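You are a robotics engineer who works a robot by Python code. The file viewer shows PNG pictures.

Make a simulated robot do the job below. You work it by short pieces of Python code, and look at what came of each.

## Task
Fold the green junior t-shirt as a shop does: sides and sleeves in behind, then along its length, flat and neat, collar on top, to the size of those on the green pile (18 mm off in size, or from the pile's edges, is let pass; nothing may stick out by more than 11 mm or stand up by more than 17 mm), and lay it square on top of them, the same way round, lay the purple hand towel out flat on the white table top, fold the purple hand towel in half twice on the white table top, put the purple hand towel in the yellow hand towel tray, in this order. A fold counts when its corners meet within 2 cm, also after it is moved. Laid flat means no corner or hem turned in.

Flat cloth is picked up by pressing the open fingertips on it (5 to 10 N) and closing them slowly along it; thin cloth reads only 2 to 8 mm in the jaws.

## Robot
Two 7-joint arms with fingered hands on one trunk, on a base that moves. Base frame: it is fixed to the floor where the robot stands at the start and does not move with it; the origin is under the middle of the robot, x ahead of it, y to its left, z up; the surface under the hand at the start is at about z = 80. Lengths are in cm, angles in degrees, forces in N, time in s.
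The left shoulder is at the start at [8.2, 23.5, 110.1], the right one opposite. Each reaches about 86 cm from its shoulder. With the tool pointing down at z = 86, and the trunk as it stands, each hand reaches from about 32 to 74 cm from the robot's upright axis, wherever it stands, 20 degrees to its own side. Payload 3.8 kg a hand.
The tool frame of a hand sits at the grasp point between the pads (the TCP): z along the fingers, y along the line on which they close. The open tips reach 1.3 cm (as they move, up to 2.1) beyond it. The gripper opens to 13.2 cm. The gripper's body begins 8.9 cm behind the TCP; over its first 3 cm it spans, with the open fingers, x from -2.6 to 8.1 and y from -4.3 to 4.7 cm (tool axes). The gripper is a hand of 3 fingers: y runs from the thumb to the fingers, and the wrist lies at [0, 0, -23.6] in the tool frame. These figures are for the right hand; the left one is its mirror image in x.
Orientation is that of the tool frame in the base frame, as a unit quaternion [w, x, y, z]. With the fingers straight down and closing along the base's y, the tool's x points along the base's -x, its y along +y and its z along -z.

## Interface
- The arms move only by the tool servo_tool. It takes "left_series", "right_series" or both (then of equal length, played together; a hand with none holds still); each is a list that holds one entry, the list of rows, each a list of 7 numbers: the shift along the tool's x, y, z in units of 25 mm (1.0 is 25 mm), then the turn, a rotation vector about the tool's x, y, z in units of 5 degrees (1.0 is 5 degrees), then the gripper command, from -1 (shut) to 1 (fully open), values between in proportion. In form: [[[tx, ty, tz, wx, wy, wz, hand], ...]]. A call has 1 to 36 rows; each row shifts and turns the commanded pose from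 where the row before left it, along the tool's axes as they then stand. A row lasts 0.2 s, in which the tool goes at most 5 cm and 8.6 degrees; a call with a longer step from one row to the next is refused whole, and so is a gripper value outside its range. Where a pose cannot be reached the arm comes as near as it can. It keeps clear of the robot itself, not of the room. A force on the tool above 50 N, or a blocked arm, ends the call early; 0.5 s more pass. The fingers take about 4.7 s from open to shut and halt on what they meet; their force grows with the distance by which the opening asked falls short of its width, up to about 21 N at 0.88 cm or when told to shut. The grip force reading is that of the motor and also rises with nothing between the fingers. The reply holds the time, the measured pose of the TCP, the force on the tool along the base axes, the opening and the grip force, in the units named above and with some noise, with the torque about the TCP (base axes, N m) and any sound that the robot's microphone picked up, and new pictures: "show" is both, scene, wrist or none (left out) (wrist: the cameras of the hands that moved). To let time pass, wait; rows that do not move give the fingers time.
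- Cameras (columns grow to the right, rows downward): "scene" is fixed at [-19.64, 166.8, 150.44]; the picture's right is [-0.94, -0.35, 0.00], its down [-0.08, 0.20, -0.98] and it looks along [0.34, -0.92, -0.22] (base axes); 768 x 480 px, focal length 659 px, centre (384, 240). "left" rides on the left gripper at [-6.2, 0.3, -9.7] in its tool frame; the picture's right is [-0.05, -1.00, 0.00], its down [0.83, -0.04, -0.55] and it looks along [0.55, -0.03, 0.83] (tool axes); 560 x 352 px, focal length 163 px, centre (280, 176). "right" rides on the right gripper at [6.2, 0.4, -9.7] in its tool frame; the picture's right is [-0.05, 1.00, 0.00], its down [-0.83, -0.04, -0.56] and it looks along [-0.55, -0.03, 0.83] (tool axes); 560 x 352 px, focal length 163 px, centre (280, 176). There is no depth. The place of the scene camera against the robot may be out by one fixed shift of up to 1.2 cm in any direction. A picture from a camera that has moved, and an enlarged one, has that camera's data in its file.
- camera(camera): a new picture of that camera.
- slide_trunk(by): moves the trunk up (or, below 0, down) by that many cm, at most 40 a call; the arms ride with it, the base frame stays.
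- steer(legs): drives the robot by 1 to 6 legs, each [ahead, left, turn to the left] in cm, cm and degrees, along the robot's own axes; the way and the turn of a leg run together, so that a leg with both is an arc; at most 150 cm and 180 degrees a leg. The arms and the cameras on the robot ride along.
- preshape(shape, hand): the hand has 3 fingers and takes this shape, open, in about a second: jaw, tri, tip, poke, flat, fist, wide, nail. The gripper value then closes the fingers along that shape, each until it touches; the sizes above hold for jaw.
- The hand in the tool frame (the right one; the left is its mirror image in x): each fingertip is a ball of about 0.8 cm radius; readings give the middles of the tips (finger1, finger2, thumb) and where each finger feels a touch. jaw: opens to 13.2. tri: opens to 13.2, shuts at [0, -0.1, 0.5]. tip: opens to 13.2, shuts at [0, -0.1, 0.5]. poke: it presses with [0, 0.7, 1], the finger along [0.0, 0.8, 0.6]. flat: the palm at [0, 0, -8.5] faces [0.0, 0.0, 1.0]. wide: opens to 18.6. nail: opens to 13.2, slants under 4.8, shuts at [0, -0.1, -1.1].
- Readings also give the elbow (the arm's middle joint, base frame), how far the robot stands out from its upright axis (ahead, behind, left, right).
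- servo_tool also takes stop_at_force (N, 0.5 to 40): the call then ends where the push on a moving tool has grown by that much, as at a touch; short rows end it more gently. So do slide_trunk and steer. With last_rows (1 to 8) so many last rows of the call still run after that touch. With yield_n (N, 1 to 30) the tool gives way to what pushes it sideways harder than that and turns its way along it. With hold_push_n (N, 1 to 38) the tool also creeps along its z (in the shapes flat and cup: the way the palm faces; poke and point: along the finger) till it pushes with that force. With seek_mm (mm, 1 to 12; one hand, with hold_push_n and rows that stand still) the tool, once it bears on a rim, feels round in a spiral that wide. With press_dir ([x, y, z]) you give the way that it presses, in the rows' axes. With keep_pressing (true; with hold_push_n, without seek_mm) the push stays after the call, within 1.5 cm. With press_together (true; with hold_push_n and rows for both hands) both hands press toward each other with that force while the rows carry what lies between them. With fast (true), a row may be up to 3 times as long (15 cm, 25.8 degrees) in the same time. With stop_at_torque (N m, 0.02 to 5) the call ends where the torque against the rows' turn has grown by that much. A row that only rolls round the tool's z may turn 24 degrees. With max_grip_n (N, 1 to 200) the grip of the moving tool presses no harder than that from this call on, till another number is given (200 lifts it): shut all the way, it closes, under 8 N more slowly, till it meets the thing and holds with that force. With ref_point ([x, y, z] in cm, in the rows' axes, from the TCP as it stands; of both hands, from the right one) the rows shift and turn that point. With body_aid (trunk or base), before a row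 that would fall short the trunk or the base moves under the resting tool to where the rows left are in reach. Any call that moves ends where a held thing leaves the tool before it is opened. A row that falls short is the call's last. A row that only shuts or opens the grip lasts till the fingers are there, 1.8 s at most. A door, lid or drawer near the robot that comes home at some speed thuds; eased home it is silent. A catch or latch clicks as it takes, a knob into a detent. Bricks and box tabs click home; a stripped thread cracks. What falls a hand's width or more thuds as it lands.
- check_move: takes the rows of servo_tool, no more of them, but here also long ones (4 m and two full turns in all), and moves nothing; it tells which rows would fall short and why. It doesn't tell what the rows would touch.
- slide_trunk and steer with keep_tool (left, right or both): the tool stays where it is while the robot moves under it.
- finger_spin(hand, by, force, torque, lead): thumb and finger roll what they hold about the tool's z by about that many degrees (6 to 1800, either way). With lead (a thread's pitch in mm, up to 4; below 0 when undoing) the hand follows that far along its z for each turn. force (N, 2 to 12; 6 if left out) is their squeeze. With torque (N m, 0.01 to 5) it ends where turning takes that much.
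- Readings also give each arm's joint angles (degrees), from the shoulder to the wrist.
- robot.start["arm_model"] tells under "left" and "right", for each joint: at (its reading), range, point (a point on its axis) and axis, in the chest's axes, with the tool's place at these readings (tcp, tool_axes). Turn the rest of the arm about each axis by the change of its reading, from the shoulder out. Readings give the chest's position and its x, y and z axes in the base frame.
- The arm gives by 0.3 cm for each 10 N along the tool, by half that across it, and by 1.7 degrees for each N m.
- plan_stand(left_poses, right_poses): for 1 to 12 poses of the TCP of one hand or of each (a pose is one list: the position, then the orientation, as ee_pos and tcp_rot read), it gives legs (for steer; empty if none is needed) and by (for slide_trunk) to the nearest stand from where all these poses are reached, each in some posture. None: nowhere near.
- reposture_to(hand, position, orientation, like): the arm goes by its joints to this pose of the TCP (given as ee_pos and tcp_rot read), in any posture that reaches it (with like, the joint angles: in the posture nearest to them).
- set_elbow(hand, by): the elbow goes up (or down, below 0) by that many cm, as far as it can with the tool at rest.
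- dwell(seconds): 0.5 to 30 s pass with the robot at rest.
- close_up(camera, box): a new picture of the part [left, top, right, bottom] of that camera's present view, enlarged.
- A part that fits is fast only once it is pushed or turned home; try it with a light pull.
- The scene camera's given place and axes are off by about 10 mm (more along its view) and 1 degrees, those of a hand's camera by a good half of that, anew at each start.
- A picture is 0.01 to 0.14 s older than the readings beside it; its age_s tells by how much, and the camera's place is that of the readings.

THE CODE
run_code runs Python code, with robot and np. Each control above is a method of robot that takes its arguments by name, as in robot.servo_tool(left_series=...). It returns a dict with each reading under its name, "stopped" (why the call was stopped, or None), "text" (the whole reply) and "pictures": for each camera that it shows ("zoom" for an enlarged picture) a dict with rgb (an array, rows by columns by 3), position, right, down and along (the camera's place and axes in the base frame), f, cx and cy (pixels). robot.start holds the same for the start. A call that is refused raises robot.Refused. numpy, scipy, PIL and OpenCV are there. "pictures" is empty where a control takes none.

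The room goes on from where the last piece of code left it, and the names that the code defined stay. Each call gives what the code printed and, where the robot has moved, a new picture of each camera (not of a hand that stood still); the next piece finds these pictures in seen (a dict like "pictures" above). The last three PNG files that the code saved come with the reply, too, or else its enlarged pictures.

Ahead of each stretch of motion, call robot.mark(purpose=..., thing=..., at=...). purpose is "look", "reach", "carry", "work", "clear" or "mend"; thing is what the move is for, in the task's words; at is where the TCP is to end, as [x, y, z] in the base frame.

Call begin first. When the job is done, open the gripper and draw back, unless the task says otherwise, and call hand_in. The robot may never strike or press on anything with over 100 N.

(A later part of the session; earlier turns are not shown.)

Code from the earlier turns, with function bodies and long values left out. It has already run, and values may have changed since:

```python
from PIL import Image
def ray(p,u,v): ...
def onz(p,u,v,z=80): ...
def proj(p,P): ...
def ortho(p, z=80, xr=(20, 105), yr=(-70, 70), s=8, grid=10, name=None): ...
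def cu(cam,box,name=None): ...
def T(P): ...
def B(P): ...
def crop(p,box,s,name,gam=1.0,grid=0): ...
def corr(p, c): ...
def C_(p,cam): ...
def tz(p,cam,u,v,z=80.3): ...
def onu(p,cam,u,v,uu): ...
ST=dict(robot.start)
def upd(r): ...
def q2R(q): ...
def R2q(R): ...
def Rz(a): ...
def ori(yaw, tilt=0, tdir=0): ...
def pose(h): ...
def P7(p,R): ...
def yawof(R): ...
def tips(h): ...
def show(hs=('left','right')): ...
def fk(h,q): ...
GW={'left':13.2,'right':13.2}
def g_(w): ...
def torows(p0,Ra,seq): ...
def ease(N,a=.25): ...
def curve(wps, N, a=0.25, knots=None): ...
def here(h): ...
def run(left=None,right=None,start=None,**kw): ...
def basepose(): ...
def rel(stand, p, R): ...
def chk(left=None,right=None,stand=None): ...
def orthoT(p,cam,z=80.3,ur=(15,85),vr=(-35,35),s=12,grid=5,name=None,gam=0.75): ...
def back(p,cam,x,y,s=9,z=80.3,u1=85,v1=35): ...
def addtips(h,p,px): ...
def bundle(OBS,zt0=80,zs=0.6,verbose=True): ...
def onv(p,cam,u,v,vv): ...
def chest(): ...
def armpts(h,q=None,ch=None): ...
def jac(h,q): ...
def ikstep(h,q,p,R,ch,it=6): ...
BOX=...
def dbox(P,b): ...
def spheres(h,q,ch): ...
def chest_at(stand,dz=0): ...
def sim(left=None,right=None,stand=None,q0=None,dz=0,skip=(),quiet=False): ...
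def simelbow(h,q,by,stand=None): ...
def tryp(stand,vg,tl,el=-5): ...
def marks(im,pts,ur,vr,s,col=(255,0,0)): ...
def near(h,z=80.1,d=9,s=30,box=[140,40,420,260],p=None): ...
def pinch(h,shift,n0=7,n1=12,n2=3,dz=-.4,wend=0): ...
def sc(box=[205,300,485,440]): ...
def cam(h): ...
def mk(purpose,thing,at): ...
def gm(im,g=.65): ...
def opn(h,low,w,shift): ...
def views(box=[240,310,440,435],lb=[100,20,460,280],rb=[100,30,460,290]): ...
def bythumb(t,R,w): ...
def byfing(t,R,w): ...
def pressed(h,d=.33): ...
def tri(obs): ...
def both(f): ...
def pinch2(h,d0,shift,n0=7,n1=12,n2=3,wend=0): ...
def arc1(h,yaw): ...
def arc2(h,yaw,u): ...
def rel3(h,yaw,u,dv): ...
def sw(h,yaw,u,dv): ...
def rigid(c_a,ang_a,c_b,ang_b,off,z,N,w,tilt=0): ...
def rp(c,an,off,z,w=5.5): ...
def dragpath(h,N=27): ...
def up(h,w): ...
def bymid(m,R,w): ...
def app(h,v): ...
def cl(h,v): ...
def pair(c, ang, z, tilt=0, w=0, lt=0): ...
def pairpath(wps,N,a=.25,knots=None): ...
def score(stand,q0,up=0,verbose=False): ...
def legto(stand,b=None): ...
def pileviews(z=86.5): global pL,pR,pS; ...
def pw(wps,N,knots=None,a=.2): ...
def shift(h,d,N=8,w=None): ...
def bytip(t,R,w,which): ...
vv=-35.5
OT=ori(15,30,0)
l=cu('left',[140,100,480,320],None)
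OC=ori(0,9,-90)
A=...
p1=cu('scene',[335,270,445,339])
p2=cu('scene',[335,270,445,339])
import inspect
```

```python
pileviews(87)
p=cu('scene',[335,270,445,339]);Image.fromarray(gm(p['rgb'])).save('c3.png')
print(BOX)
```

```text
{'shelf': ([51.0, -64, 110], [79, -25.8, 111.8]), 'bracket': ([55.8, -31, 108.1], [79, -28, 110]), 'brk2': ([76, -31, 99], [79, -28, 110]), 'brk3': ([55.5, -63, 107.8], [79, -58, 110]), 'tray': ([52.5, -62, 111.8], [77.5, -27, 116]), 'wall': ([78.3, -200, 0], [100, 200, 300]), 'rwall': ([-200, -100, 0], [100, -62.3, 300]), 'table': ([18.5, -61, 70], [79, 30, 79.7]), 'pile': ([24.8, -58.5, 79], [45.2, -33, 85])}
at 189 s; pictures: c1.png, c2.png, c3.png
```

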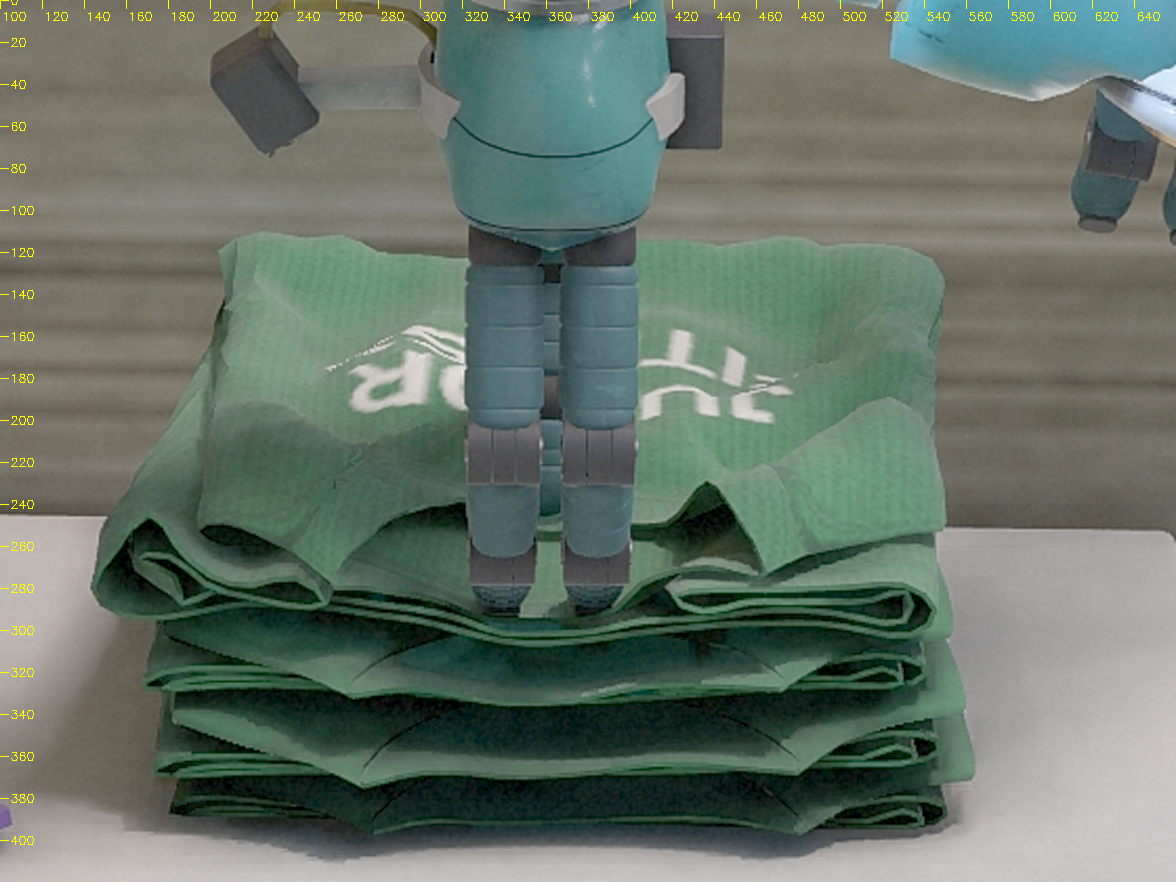

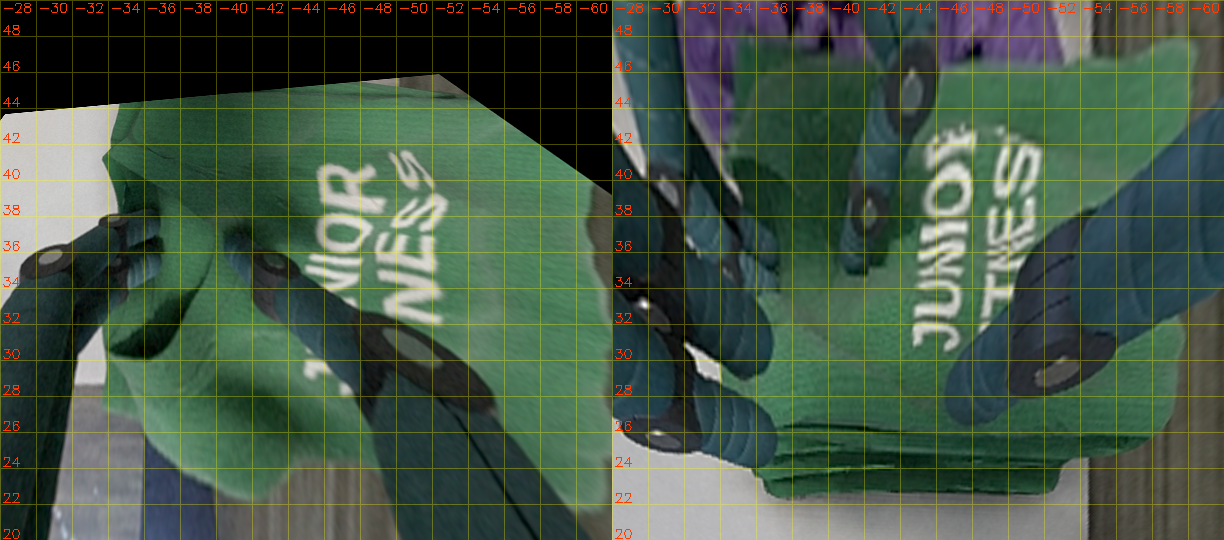

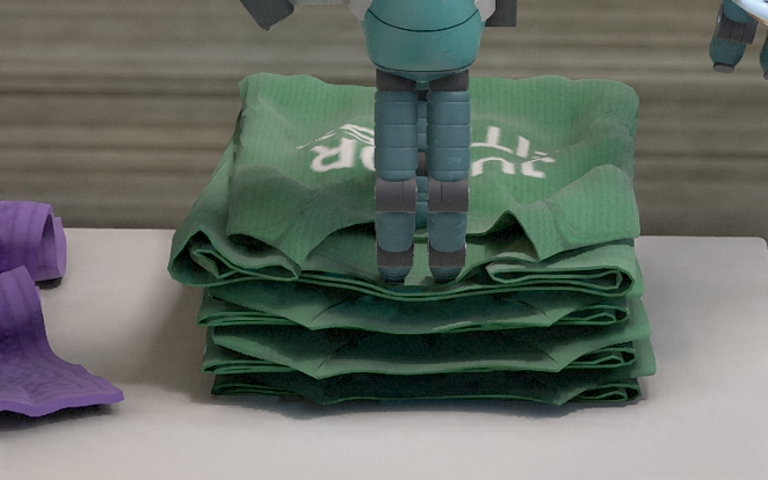

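```python
p,R,_=pressed('left',.2)
mk('work','green junior t-shirt',p+[-1.5,-.1,0])
s=curve([(p,R,3.5),(p+[-1.5,-.1,0],R,3.5)],5)
r=run(left=s,start={'left':(p,R)})
p,R,w=here('left')
mk('clear','green junior t-shirt',p+[0,1.5,9])
s=curve([(p,R,w),(p+[0,0,3],R,w),(p+[0,1.5,9],R,w)],8)
sim(left=s)
r=run(left=s)
pileviews(87)
p=cu('scene',[335,270,445,339]);Image.fromarray(gm(p['rgb'])).save('c3.png')
```

```text
left err [-0.    0.01  0.21] ang 0.0
left ikerr 0.0 q [127.  84. -89. 126. -77.  76.  38.] elb [ 50.37  -7.95 121.69] {'shelf': (3.7, 0, 'fore'), 'tray': (4.3, 0, 'fore')} 
    qmin [118.  79. -94. 125. -90.  67.  38.] qmax [127.  84. -89. 126. -77.  76.  42.]
  arm-arm (9.0, 3, 'wrist', 'palm')
left err [-0.   -0.07  0.01] ang 0.1
at 192 s; pictures: scene, left, c1.png, c2.png, c3.png
```

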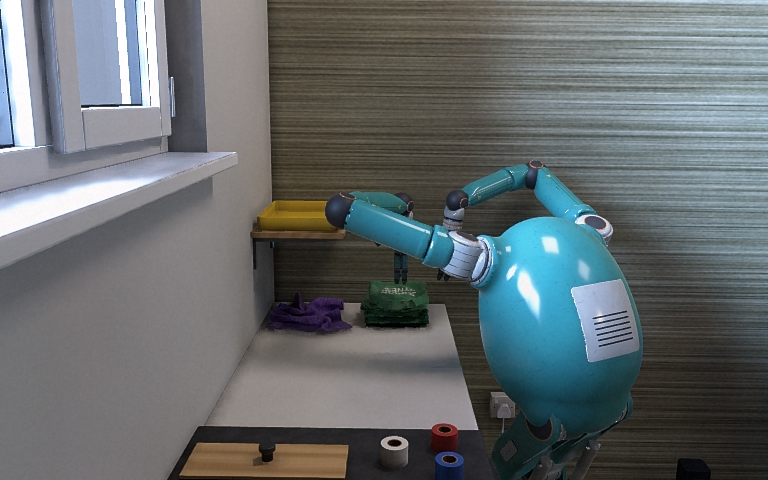

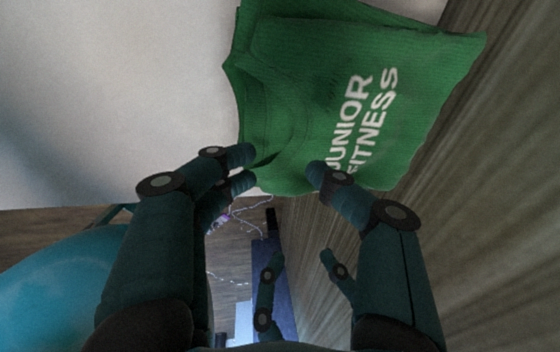

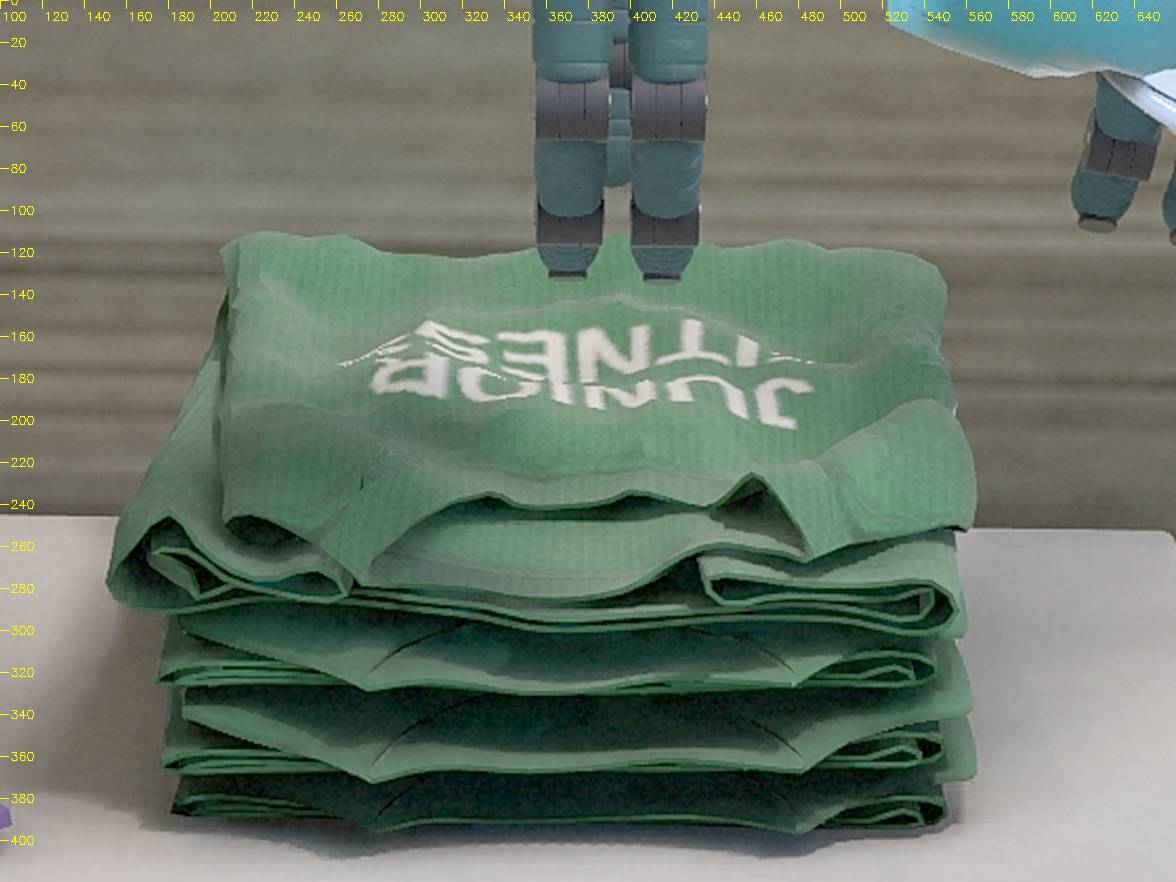

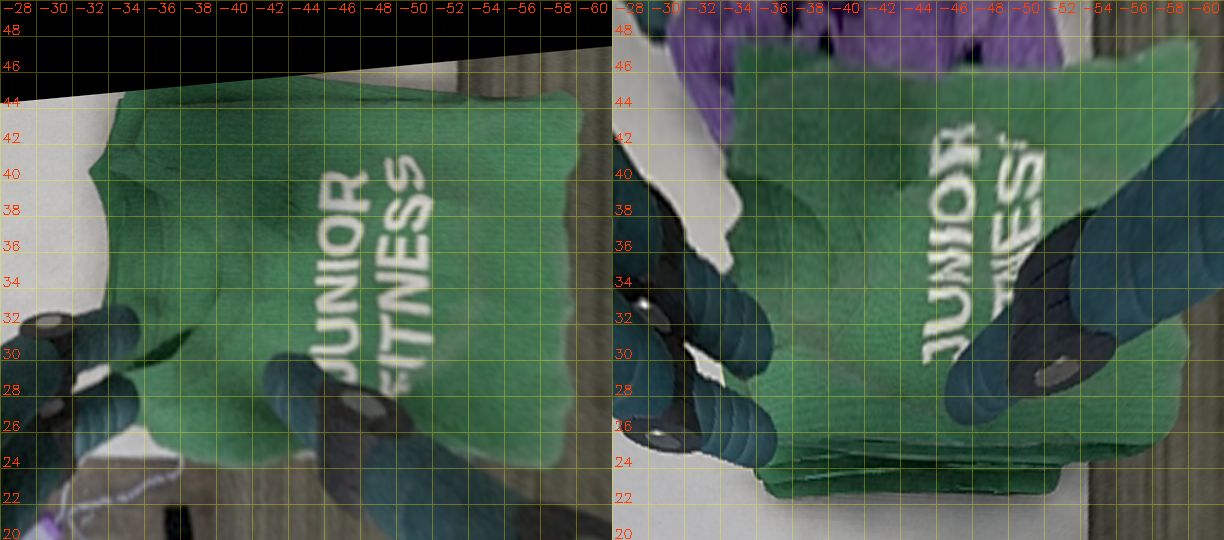

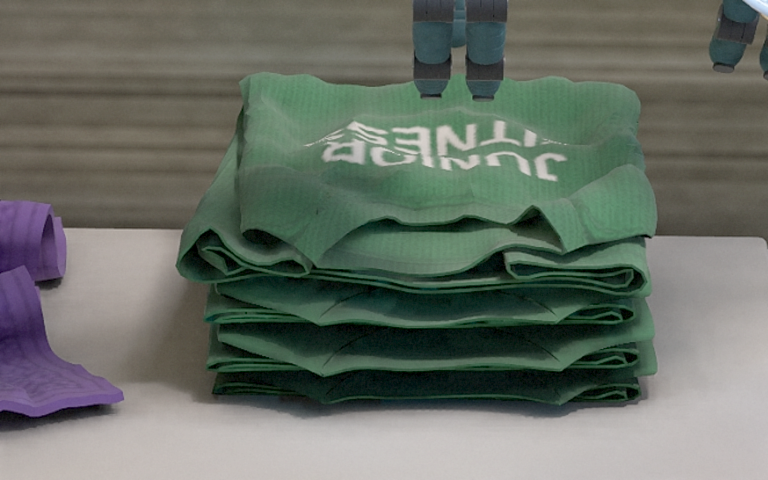

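```python
pS=cu('scene',[335,262,463,342])
for nm,(x,y),v in [('hem loop far',(150,274),-34),('hump',(180,246),-34),('flap tip',(268,283),-34),('near loop',(556,290),-34),('near flap tip',(435,275),-34),('collar far sh',(205,252),-37),('collar near sh',(563,250),-37),('neck far',(270,271),-33.5),('neck near',(484,266),-33.5),('pile3 hem far',(175,324),-34.2),('pile2 hem far',(176,365),-34.2),('pile1 hem far',(181,387),-34.2),('pile3 near',(545,318),-34.2),('pile2 near sh',(563,368),-37),('pile2 far sh',(186,342),-37),('pile neck far',(275,328),-33),('pile neck near',(478,325),-33),('fold far',(205,122),-58.5),('fold near',(550,135),-58.5)]:
    print(nm,onv(pS,'scene',x,y,v))
pz=cu('scene',[353,295,395,322]);Image.fromarray(gm(pz['rgb'],.5) if 'g' in inspect.signature(gm).parameters or len(inspect.signature(gm).parameters)>1 else gm(pz['rgb'])).save('c1.png')
l=cu('left',[180,0,400,138]);Image.fromarray(gm(l['rgb'])).save('c2.png')
rr=cu('right',[180,30,400,168]);Image.fromarray(gm(rr['rgb'])).save('c3.png')
```

```text
hem loop far [ 46.8  -34.    86.33]
hump [ 45.25 -34.    87.87]
flap tip [ 40.67 -34.    85.91]
near loop [ 25.7  -34.    85.69]
near flap tip [ 32.   -34.    86.44]
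collar far sh [ 44.02 -37.    86.58]
collar near sh [ 25.18 -37.    86.89]
neck far [ 40.57 -33.5   86.73]
neck near [ 29.5  -33.5   87.12]
pile3 hem far [ 45.5  -34.2   83.55]
pile2 hem far [ 45.44 -34.2   81.29]
pile1 hem far [ 45.17 -34.2   80.08]
pile3 near [ 26.23 -34.2   84.08]
pile2 near sh [ 25.02 -37.    80.35]
pile2 far sh [ 45.   -37.    81.58]
pile neck far [ 40.28 -33.    83.8 ]
pile neck near [ 29.77 -33.    84.08]
fold far [ 44.56 -58.5   87.44]
fold near [ 24.57 -58.5   86.87]
at 192 s; pictures: c1.png, c2.png, c3.png
```

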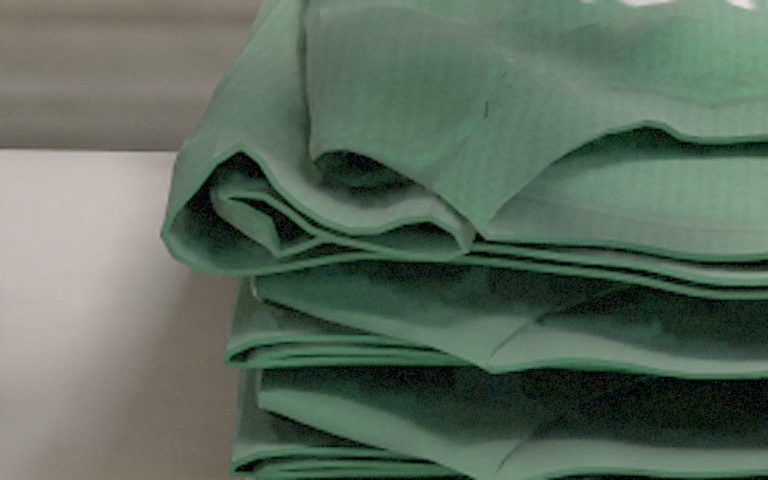

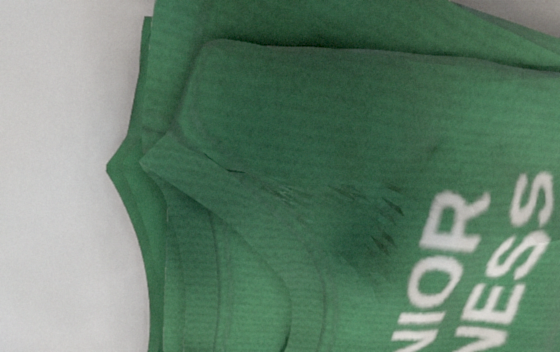

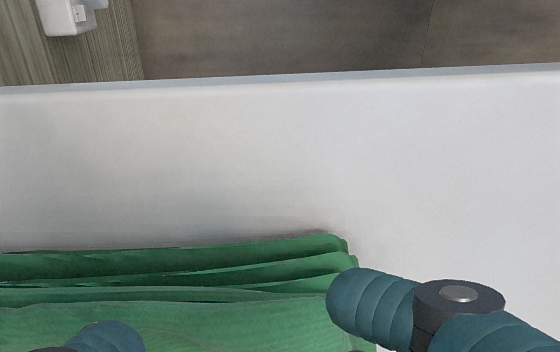

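```python
lz=cu('left',[190,0,410,200])
print(lz['rgb'].shape,T(C_(lz,'left')['position']))
Image.fromarray(np.hstack([orthoT(lz,'left',z=z,ur=(27,46),vr=(-44,-30),s=42,grid=1,gam=.55) for z in (85.4,87.2)])).save('c1.png')
pz=cu('scene',[372,297,420,327]);crop(pz,[0,0,768,480],1.5,'c2.png',.5,40)
for y in range(120,400,20):print(y,[onv(pz,'scene',384,y,v)[[0,2]] for v in (-34,-36)])
```

```text
(352, 560, 3) [ 40.83 -35.37 105.58]
120 [array([35.6 , 87.48]), array([35.56, 86.83])]
140 [array([35.6 , 87.08]), array([35.56, 86.42])]
160 [array([35.59, 86.67]), array([35.55, 86.01])]
180 [array([35.58, 86.26]), array([35.54, 85.59])]
200 [array([35.58, 85.85]), array([35.54, 85.18])]
220 [array([35.57, 85.44]), array([35.53, 84.77])]
240 [array([35.57, 85.03]), array([35.53, 84.36])]
260 [array([35.56, 84.63]), array([35.52, 83.94])]
280 [array([35.56, 84.22]), array([35.52, 83.53])]
300 [array([35.55, 83.81]), array([35.51, 83.11])]
320 [array([35.54, 83.39]), array([35.5, 82.7])]
340 [array([35.54, 82.98]), array([35.5 , 82.28])]
360 [array([35.53, 82.57]), array([35.49, 81.87])]
380 [array([35.53, 82.16]), array([35.49, 81.45])]
at 192 s; pictures: c1.png, c2.png
```

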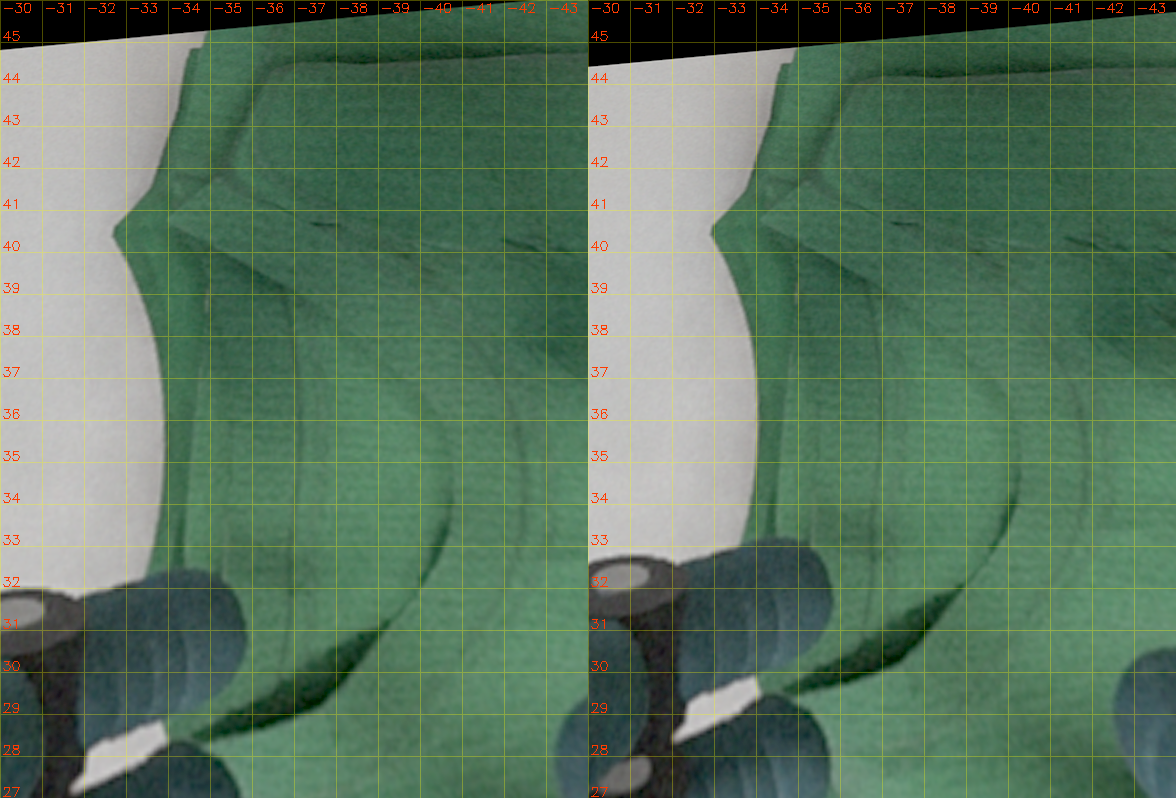

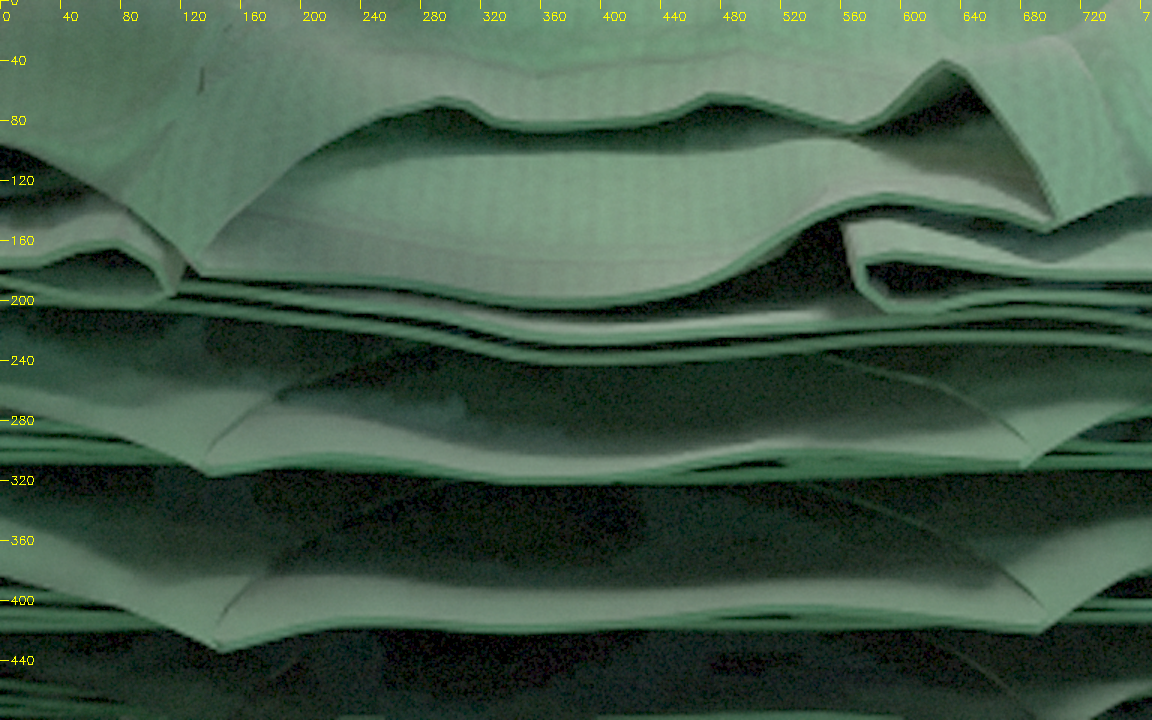

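```python
print([ (j['range']) for j in robot.start['arm_model']['left']['joints']] if 'joints' in robot.start['arm_model']['left'] else robot.start['arm_model']['left'])
def ride(h,stand):
    b=basepose();p,R=pose(h);Rr=Rz(stand[2]-b[2])
    return (Rr@(p-[b[0],b[1],0])+[stand[0],stand[1],0],Rr@R,GW[h])
S1=(-2,4,-38)
L0=ride('left',S1);R0_=ride('right',S1);print(L0[0],R0_[0])
RS=ori(180,50,-90)
pre=bythumb(np.array([41.3,-31.5,84.9]),RS,3.0)
print(pre)
```

```text
{'at': [105.91, 69.92, -55.61, 112.39, -77.02, 103.67, -20.53], 'range': [[-66.0, 170.0], [-23.0, 147.0], [-147.0, 147.0], [2.0, 144.0], [-164.0, 164.0], [-115.0, 115.0], [-172.0, 172.0]], 'point': [[2.0, 17.39, 0.0], [3.96, 23.52, 2.48], [9.6, 30.4, 6.29], [24.15, 44.41, 16.78], [28.37, 36.91, 21.83], [32.8, 18.49, 28.95], [35.08, 18.53, 23.95]], 'axis': [[0.0, -0.9553, -0.2955], [-0.274, -0.2842, 0.9188], [-0.5824, -0.7112, -0.3937], [0.6584, -0.1286, -0.7416], [-0.219, 0.91, -0.3522], [0.8496, 0.3553, 0.3898], [-0.4145, -0.0073, 0.91]], 'slides': [False, False, False, False, False, False, False], 'tcp': [42.59, 18.66, 7.44], 'tool_axes': [[-0.91, -0.005, -0.4145], [-0.0076, 1.0, 0.0045], [0.4145, 0.0073, -0.91]]}
[44.75 -7.68 95.83] [ 33.59 -16.37  96.01]
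(array([ 41.3 , -32.7 ,  86.96]), array([[ 1.  , -0.  ,  0.  ],
       [-0.  , -0.64, -0.77],
       [ 0.  ,  0.77, -0.64]]), 3.0)
at 192 s; pictures: none, as the robot has not moved
```

```python
def turnpath(a,b,N,via=None,aa=.2):
    return curve([a]+(via or [])+[b],N,aa)
pre=bythumb(np.array([41.3,-31.0,85.0]),RS,3.0)
for S1 in [(-2,4,-38),(-2,10,-38),(-2,10,-50),(0,14,-45)]:
    print('==',S1)
    L0=ride('left',S1);R0_=ride('right',S1)
    mid=(np.array([43.5,-19,93.]),ori(-90,25,-90),3.0)
    sl=curve([L0,mid,pre],30,.2,knots=[0,1,2])
    tgt=Rz(S1[2])@np.array([34,-20,99.])+[S1[0],S1[1],0]
    sr=curve([R0_,(tgt,ori(S1[2]+50,10,S1[2]),4.4)],30,.2)
    o=sim(left=sl,right=sr,stand=S1)
```

```text
== (-2, 4, -38)
left ikerr 0.0 q [ 110.   58.  -95.  112. -135.   29. -123.] elb [ 50.7   12.11 113.15] {} 
    qmin [ 110.   58.  -95.  112. -135.   29. -123.] qmax [125.  84. -84. 127. -78.  76.  38.]
right ikerr 0.2 q [148.  90. -99. 144. -71.  78. 121.] elb [-14.71 -47.69 125.95] {} 
    qmin [139.  42. -99. 109. -72.  66. 121.] qmax [148.  90. -92. 144. -71.  78. 128.]
  arm-arm (9.6, 0, 'palm', 'palm')
== (-2, 10, -38)
left ikerr 0.0 q [ 113.   48.  -96.  100. -128.   27. -127.] elb [ 49.29  12.65 112.98] {} 
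    qmin [ 113.   48.  -96.  100. -128.   27. -127.] qmax [125.  84. -84. 126. -78.  76.  38.]
right ikerr 0.2 q [148.  90. -99. 144. -71.  78. 121.] elb [-14.71 -41.69 125.95] {} 
    qmin [139.  42. -99. 109. -72.  66. 121.] qmax [148.  90. -92. 144. -71.  78. 128.]
  arm-arm (9.5, 4, 'palm', 'palm')
== (-2, 10, -50)
left ikerr 0.0 q [ 109.   66.  -96.  112. -139.   31. -116.] elb [ 52.54  11.16 113.65] {} 
    qmin [ 109.   66.  -96.  112. -139.   31. -116.] qmax [125.  84. -86. 126. -78.  76.  38.]
right ikerr 0.2 q [148.  90. -99. 144. -71.  78. 121.] elb [-25.18 -37.92 125.95] {} 
    qmin [139.  42. -99. 109. -72.  66. 121.] qmax [148.  90. -92. 144. -71.  78. 128.]
  arm-arm (9.7, 0, 'palm', 'palm')
== (0, 14, -45)
left ikerr 0.0 q [ 114.   51.  -98.  101. -134.   29. -117.] elb [ 51.73  11.54 113.58] {} 
    qmin [ 114.   51.  -98.  101. -134.   29. -117.] qmax [125.  84. -85. 126. -78.  76.  38.]
right ikerr 0.2 q [148.  90. -99. 144. -71.  78. 121.] elb [-18.91 -35.76 125.95] {} 
    qmin [139.  42. -99. 109. -72.  66. 121.] qmax [148.  90. -92. 144. -71.  78. 128.]
  arm-arm (9.6, 0, 'palm', 'palm')
at 192 s; pictures: none, as the robot has not moved
```

```python
S1=(-2,6,-38)
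def plan(L0,R0_):
    mid=(np.array([43.5,-19,93.]),ori(-90,25,-90),3.0)
    sl=curve([L0,mid,pre],30,.2,knots=[0,1,2])
    sr=curve([R0_,(np.array([19,-36,99.]),ori(0,10,0),4.4)],30,.2)
    return sl,sr
sl,sr=plan(ride('left',S1),ride('right',S1))
o=sim(left=sl,right=sr,stand=S1)
mk('reach','green junior t-shirt',pre[0])
r=upd(robot.steer(legs=[legto(S1)]));print(r['stopped']);show()
sl,sr=plan(here('left'),here('right'))
o=sim(left=sl,right=sr);c=chk(left=sl,right=sr)
```

```text
left ikerr 0.0 q [ 111.   55.  -96.  108. -133.   28. -124.] elb [ 50.33  12.25 113.14] {} 
    qmin [ 111.   55.  -96.  108. -133.   28. -124.] qmax [125.  84. -84. 126. -78.  76.  38.]
right ikerr 0.0 q [139.  87. -98. 127. -71.  75. 117.] elb [-12.97 -46.65 124.39] {} 
    qmin [139.  42. -98. 109. -71.  66. 117.] qmax [139.  87. -92. 127. -71.  75. 125.]
  arm-arm (9.6, 2, 'palm', 'palm')
None
t 194.0 stopped None base [-2.28  6.3 ] -38.2 chest [  0.68   3.97 109.7 ]
left [44.64 -5.77 95.81] yaw 22.0 z [ 0.06 -0.15 -0.99] w 3.55 gf 0.1 F [-0.03 -0.09  0.  ] 
   J [125.0, 83.7, -86.9, 125.6, -77.7, 76.5, 38.4] elb [ 48.39  27.1  121.3 ] tips [[-1.14, 2.58, 0.57], [1.21, 2.59, 0.48], [0.06, -2.72, 0.4]]
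right [ 33.44 -14.45  96.05] yaw 22.0 z [ 0.16  0.06 -0.99] w 4.4 gf 0.0 F [-0.38 -0.18 -0.1 ] 
   J [139.1, 41.8, -92.5, 109.3, -71.0, 66.2, 122.9] elb [ 10.16 -37.54 126.09] tips [[1.22, 2.98, 0.54], [-1.23, 3.07, 0.49], [-0.03, -3.16, 0.46]]
left ikerr 0.0 q [ 111.   55.  -96.  108. -133.   28. -124.] elb [ 50.3   12.27 113.13] {} 
    qmin [ 111.   55.  -96.  108. -133.   28. -124.] qmax [125.  84. -84. 126. -78.  76.  38.]
right ikerr 0.0 q [139.  87. -98. 126. -71.  75. 117.] elb [-13.   -46.55 124.44] {} 
    qmin [139.  42. -98. 109. -71.  66. 117.] qmax [139.  87. -92. 127. -71.  75. 125.]
  arm-arm (9.6, 0, 'palm', 'palm')
every row is in reach
left fingertips at the last pose, as now bent (base frame): [[49.4, -18.5, 88.7], [51.7, -17.7, 88.7], [49.4, -14.8, 84.7]]
right fingertips at the last pose, as now bent (base frame): [[28.1, -24.9, 98.3], [30.4, -24.1, 98.7], [31.3, -30.3, 98.5]]
at 194 s; pictures: scene, right, left
```

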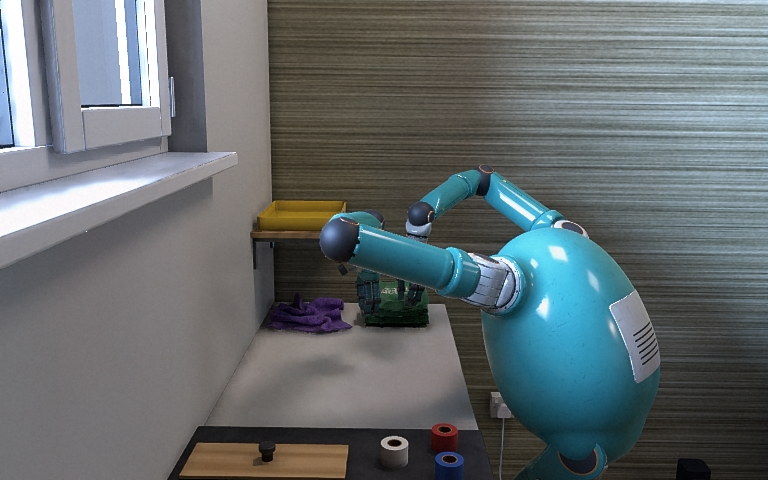

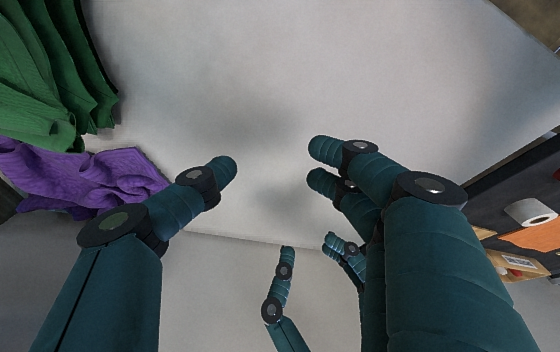

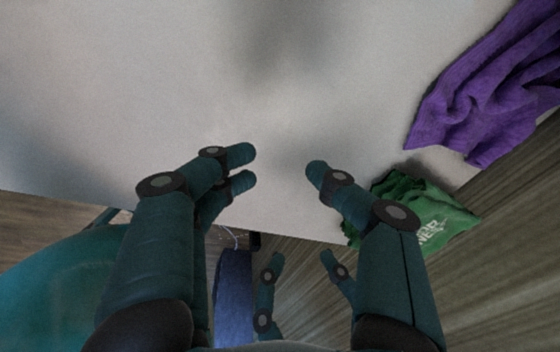

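```python
TW0=cu('left',[370,0,560,190]);TW1=cu('right',[0,120,200,245])
r=run(left=sl,right=sr);show()
print('tips',tips('left'))
views(box=[345,280,435,336],lb=[150,60,410,224],rb=[60,100,380,301])
```

```text
Traceback (most recent call last):
  File "code96", line 2, in <module>
    r=run(left=sl,right=sr);show()
  File "code9", line 30, in run
    r=upd(robot.servo_tool(**args,**kw))
          ~~~~~~~~~~~~~~~~^^^^^^^^^^^^^
Refused: row 7 steps farther than a row can; nothing moved
at 194 s; pictures: scene, 329_zoom.png, 330_zoom.png
```

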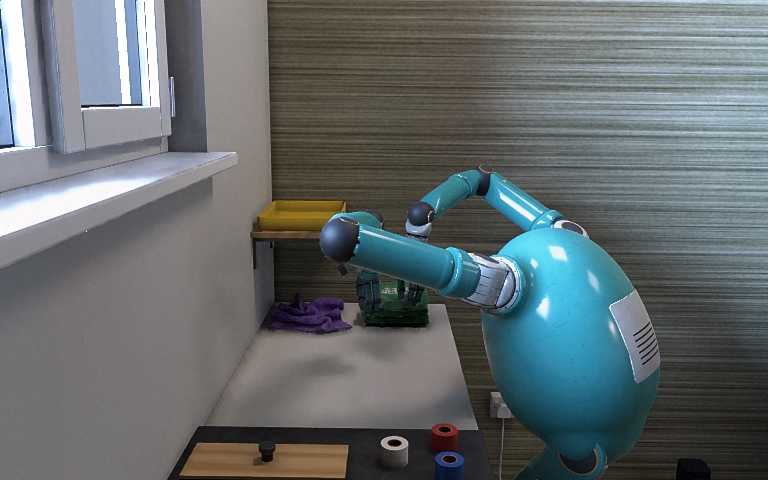

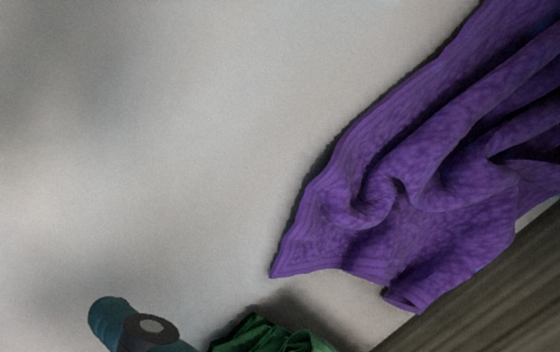

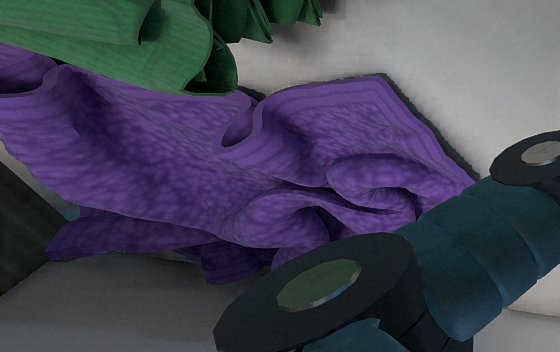

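```python
def maxstep(h,s):
    rows=np.array(torows(*pose(h),s));return np.linalg.norm(rows[:,:3],axis=1).max()*2.5,np.linalg.norm(rows[:,3:6],axis=1).max()*5
mid=(np.array([43.5,-19,93.]),ori(-90,25,-90),3.0)
sl=curve([here('left'),mid,pre],33,.17,knots=[0,1.1,2])
sr=curve([here('right'),(np.array([19,-36,99.]),ori(0,10,0),4.4)],24,.25);sr+=[sr[-1]]*9
print(maxstep('left',sl));sim(left=sl,right=sr)
r=run(left=sl,right=sr);show()
print('tips',tips('left'))
views(box=[345,280,435,336],lb=[150,60,410,224],rb=[60,100,380,301])
```

```text
(np.float64(1.2598820345271353), np.float64(7.512345321340307))
left ikerr 0.0 q [ 111.   55.  -96.  108. -133.   28. -124.] elb [ 50.31  12.28 113.11] {} 
    qmin [ 111.   55.  -96.  108. -133.   28. -124.] qmax [125.  84. -84. 126. -78.  76.  38.]
right ikerr 0.0 q [139.  87. -98. 126. -71.  75. 117.] elb [-13.   -46.55 124.44] {} 
    qmin [139.  42. -98. 109. -71.  66. 117.] qmax [139.  87. -92. 127. -71.  75. 125.]
  arm-arm (9.7, 0, 'palm', 'palm')
left err [-0.02 -0.01 -0.05] ang 0.3
right err [ 0.02  0.04 -0.04] ang 0.4
t 200.9 stopped None base [-2.28  6.32] -38.1 chest [  0.7    3.92 109.62]
left [ 41.28 -32.21  87.01] yaw -179.9 z [-0.   -0.76 -0.65] w 3.01 gf 0.1 F [0.03 0.09 0.3 ] 
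   J [111.1, 55.0, -95.0, 108.0, -132.0, 28.7, -125.0] elb [ 50.3   12.22 112.9 ] tips [[-1.17, 2.45, 0.53], [1.17, 2.29, 0.59], [0.0, -2.36, 0.33]]
right [ 19.02 -35.96  98.96] yaw 0.3 z [ 0.17  0.   -0.98] w 4.4 gf 0.0 F [-0.34  0.23 -0.2 ] 
   J [138.9, 87.1, -97.4, 126.5, -70.7, 74.9, 116.6] elb [-12.95 -46.68 124.2 ] tips [[1.22, 2.98, 0.54], [-1.23, 3.07, 0.49], [-0.03, -3.16, 0.46]]
tips [[ 40.12 -34.2   88.54]
 [ 42.45 -34.14  88.37]
 [ 41.28 -30.94  85.  ]]
at 201 s; pictures: scene, right, left, c1.png, c2.png
```

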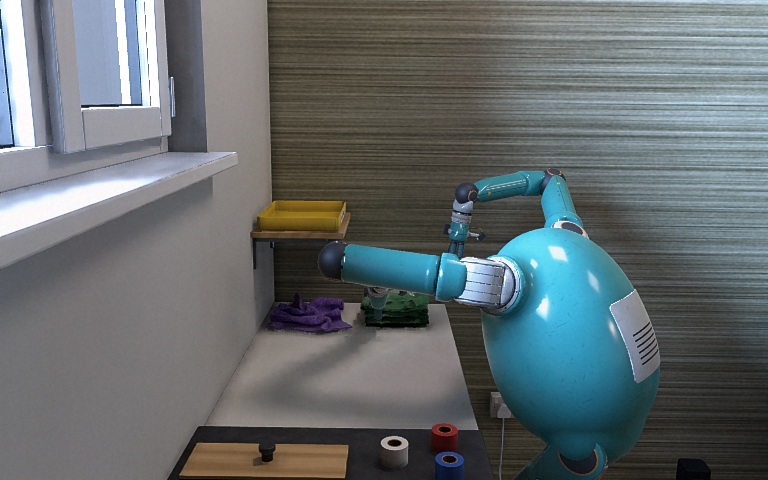

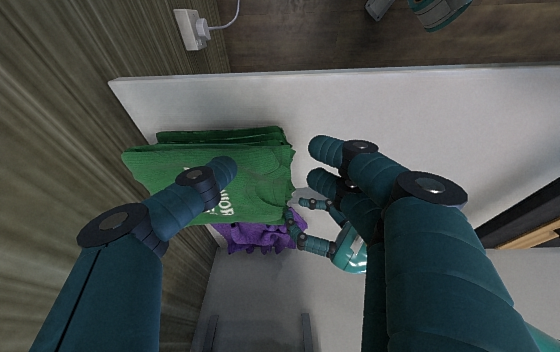

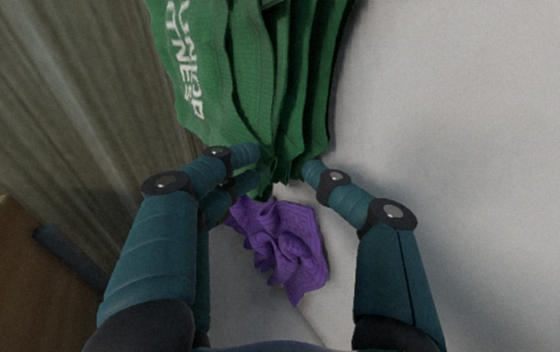

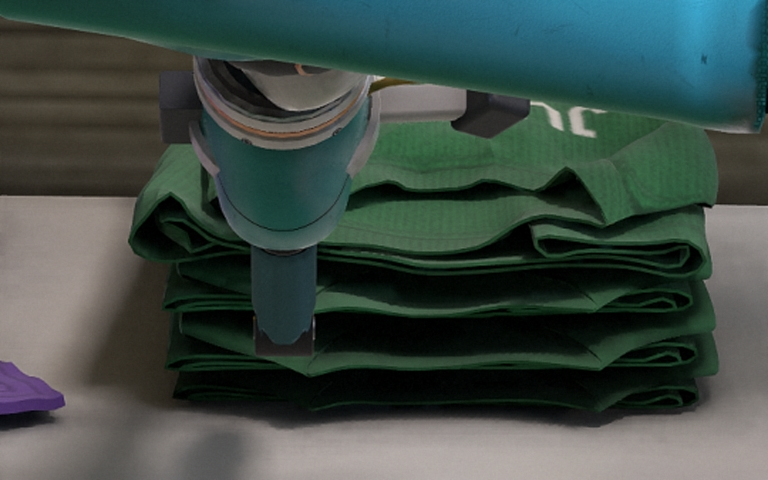

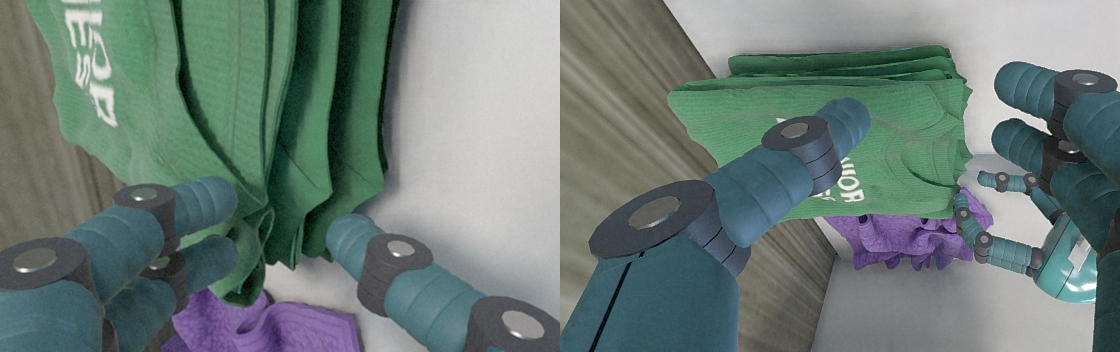

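```python
lz=cu('left',[225,120,355,202]);crop(lz,[0,0,560,352],2,'c1.png',.6,20)
q=C_(lz,'left')
for t in list(tips('left'))+[np.array([41.3,-35.3,84.9]),np.array([41.3,-33.5,84.7])]:
    print(t,proj(q,B(t))[0])
rz=cu('right',[260,170,360,233]);crop(rz,[0,0,560,352],2,'c2.png',.6,20)
q=C_(rz,'right')
for t in list(tips('left')):print(t,proj(q,B(t))[0])
```

```text
[ 40.12 -34.2   88.54] [ 88.86 136.43]
[ 42.45 -34.14  88.37] [106.26 251.13]
[ 41.28 -30.94  85.  ] [370.03 217.76]
[ 41.3 -35.3  84.9] [217.04 126.55]
[ 41.3 -33.5  84.7] [281.62 156.99]
[ 40.12 -34.2   88.54] [163.93 241.81]
[ 42.45 -34.14  88.37] [164.86 272.57]
[ 41.28 -30.94  85.  ] [241.81 177.93]
at 201 s; pictures: c1.png, c2.png
```

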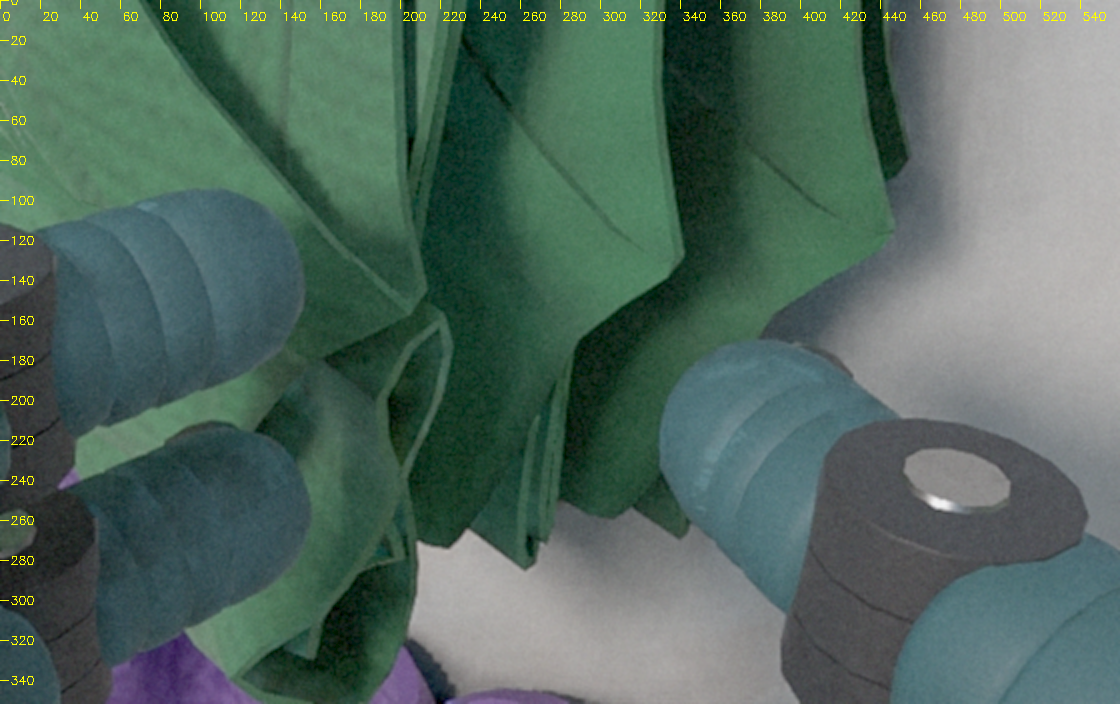

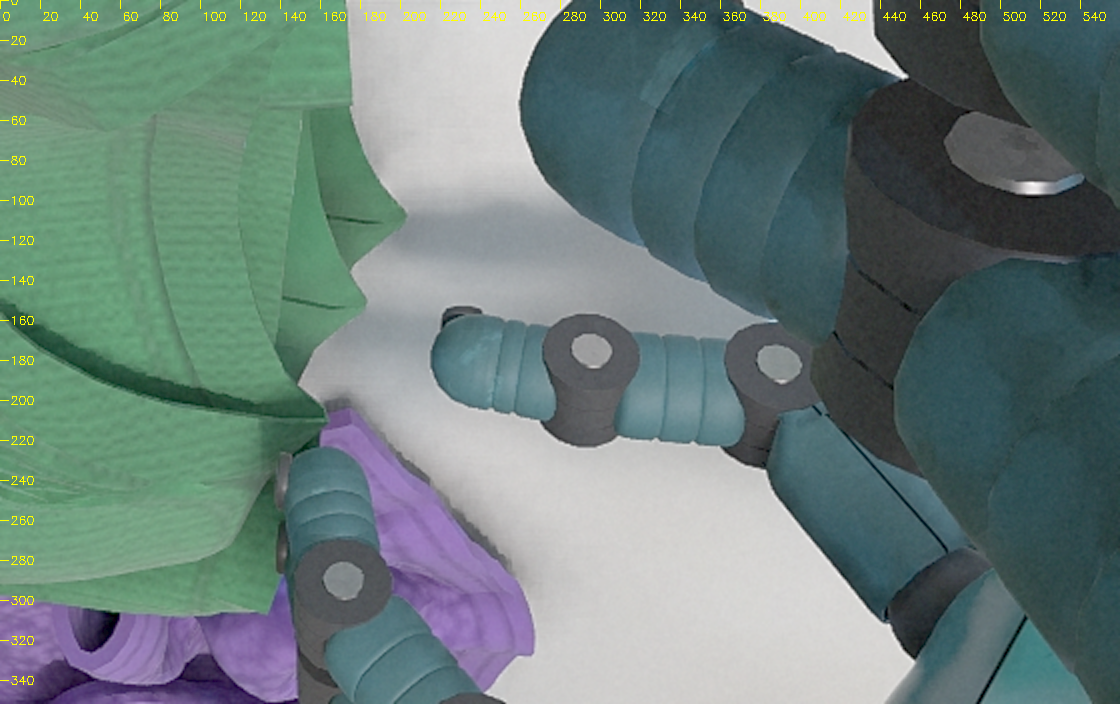

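```python
print('my neck pt',tri([('left',lz,208,152),('right',rz,163,207)]))
print('pile neck pt',tri([('left',lz,340,128),('right',rz,182,150)]))
print('thumb',tri([('left',lz,372,213),('right',rz,237,180)]))
for nm,(x,y) in [('flap tip',(220,158)),('hem a',(217,200)),('hem b',(204,240)),('hem c',(207,285))]:
    print(nm,[onv(lz,'left',x,y,v) for v in(-34.2,-34.8)])
```

```text
my neck pt (array([ 41.08, -34.07,  86.24]), [0.12, 0.12])
pile neck pt (array([ 40.88, -33.14,  83.66]), [0.15, 0.14])
thumb (array([ 41.35, -31.07,  84.92]), [0.11, 0.11])
flap tip [array([ 41.33, -34.2 ,  85.7 ]), array([ 41.74, -34.8 ,  85.2 ])]
hem a [array([ 42.29, -34.2 ,  85.73]), array([ 42.76, -34.8 ,  85.22])]
hem b [array([ 43.16, -34.2 ,  86.03]), array([ 43.68, -34.8 ,  85.54])]
hem c [array([ 44.41, -34.2 ,  85.9 ]), array([ 45.01, -34.8 ,  85.4 ])]
at 201 s; pictures: none, as the robot has not moved
```

```python
a=bythumb([41.5,-33.2,84.85],RS,3.0);b=bythumb([41.5,-35.5,85.05],RS,0)
s=curve([here('left'),a,b],14,.15,knots=[0,4,14]);s+=[s[-1]]*3
mk('reach','green junior t-shirt',b[0])
r=run(left=s);print(ST['left_opening'] if 'left_opening' in ST else '',);show()
views(box=[345,280,435,336],lb=[190,90,390,216],rb=[220,130,380,231])
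```

```text
left err [ 0.03  0.   -0.01] ang 0.2

t 204.7 stopped None base [-2.28  6.32] -38.1 chest [  0.67   3.94 109.71]
left [ 41.53 -35.74  85.95] yaw -179.8 z [-0.   -0.77 -0.64] w 0.58 gf 20.4 F [-0.05  0.44  1.  ] 
   J [111.6, 48.8, -96.5, 99.9, -130.9, 26.1, -125.5] elb [ 49.48   9.03 112.28] tips [[-1.26, 0.65, 0.36], [1.15, 0.71, 0.44], [0.02, -0.49, 0.09]]
right [ 19.02 -35.95  98.96] yaw 0.3 z [ 0.17  0.   -0.98] w 4.4 gf 0.1 F [-0.22 -0.03 -0.1 ] 
   J [138.7, 87.1, -97.5, 126.5, -70.8, 74.7, 116.6] elb [-12.95 -46.71 124.29] tips [[1.22, 2.98, 0.54], [-1.23, 3.07, 0.49], [-0.03, -3.16, 0.46]]
at 205 s; pictures: scene, left, c1.png, c2.png
```

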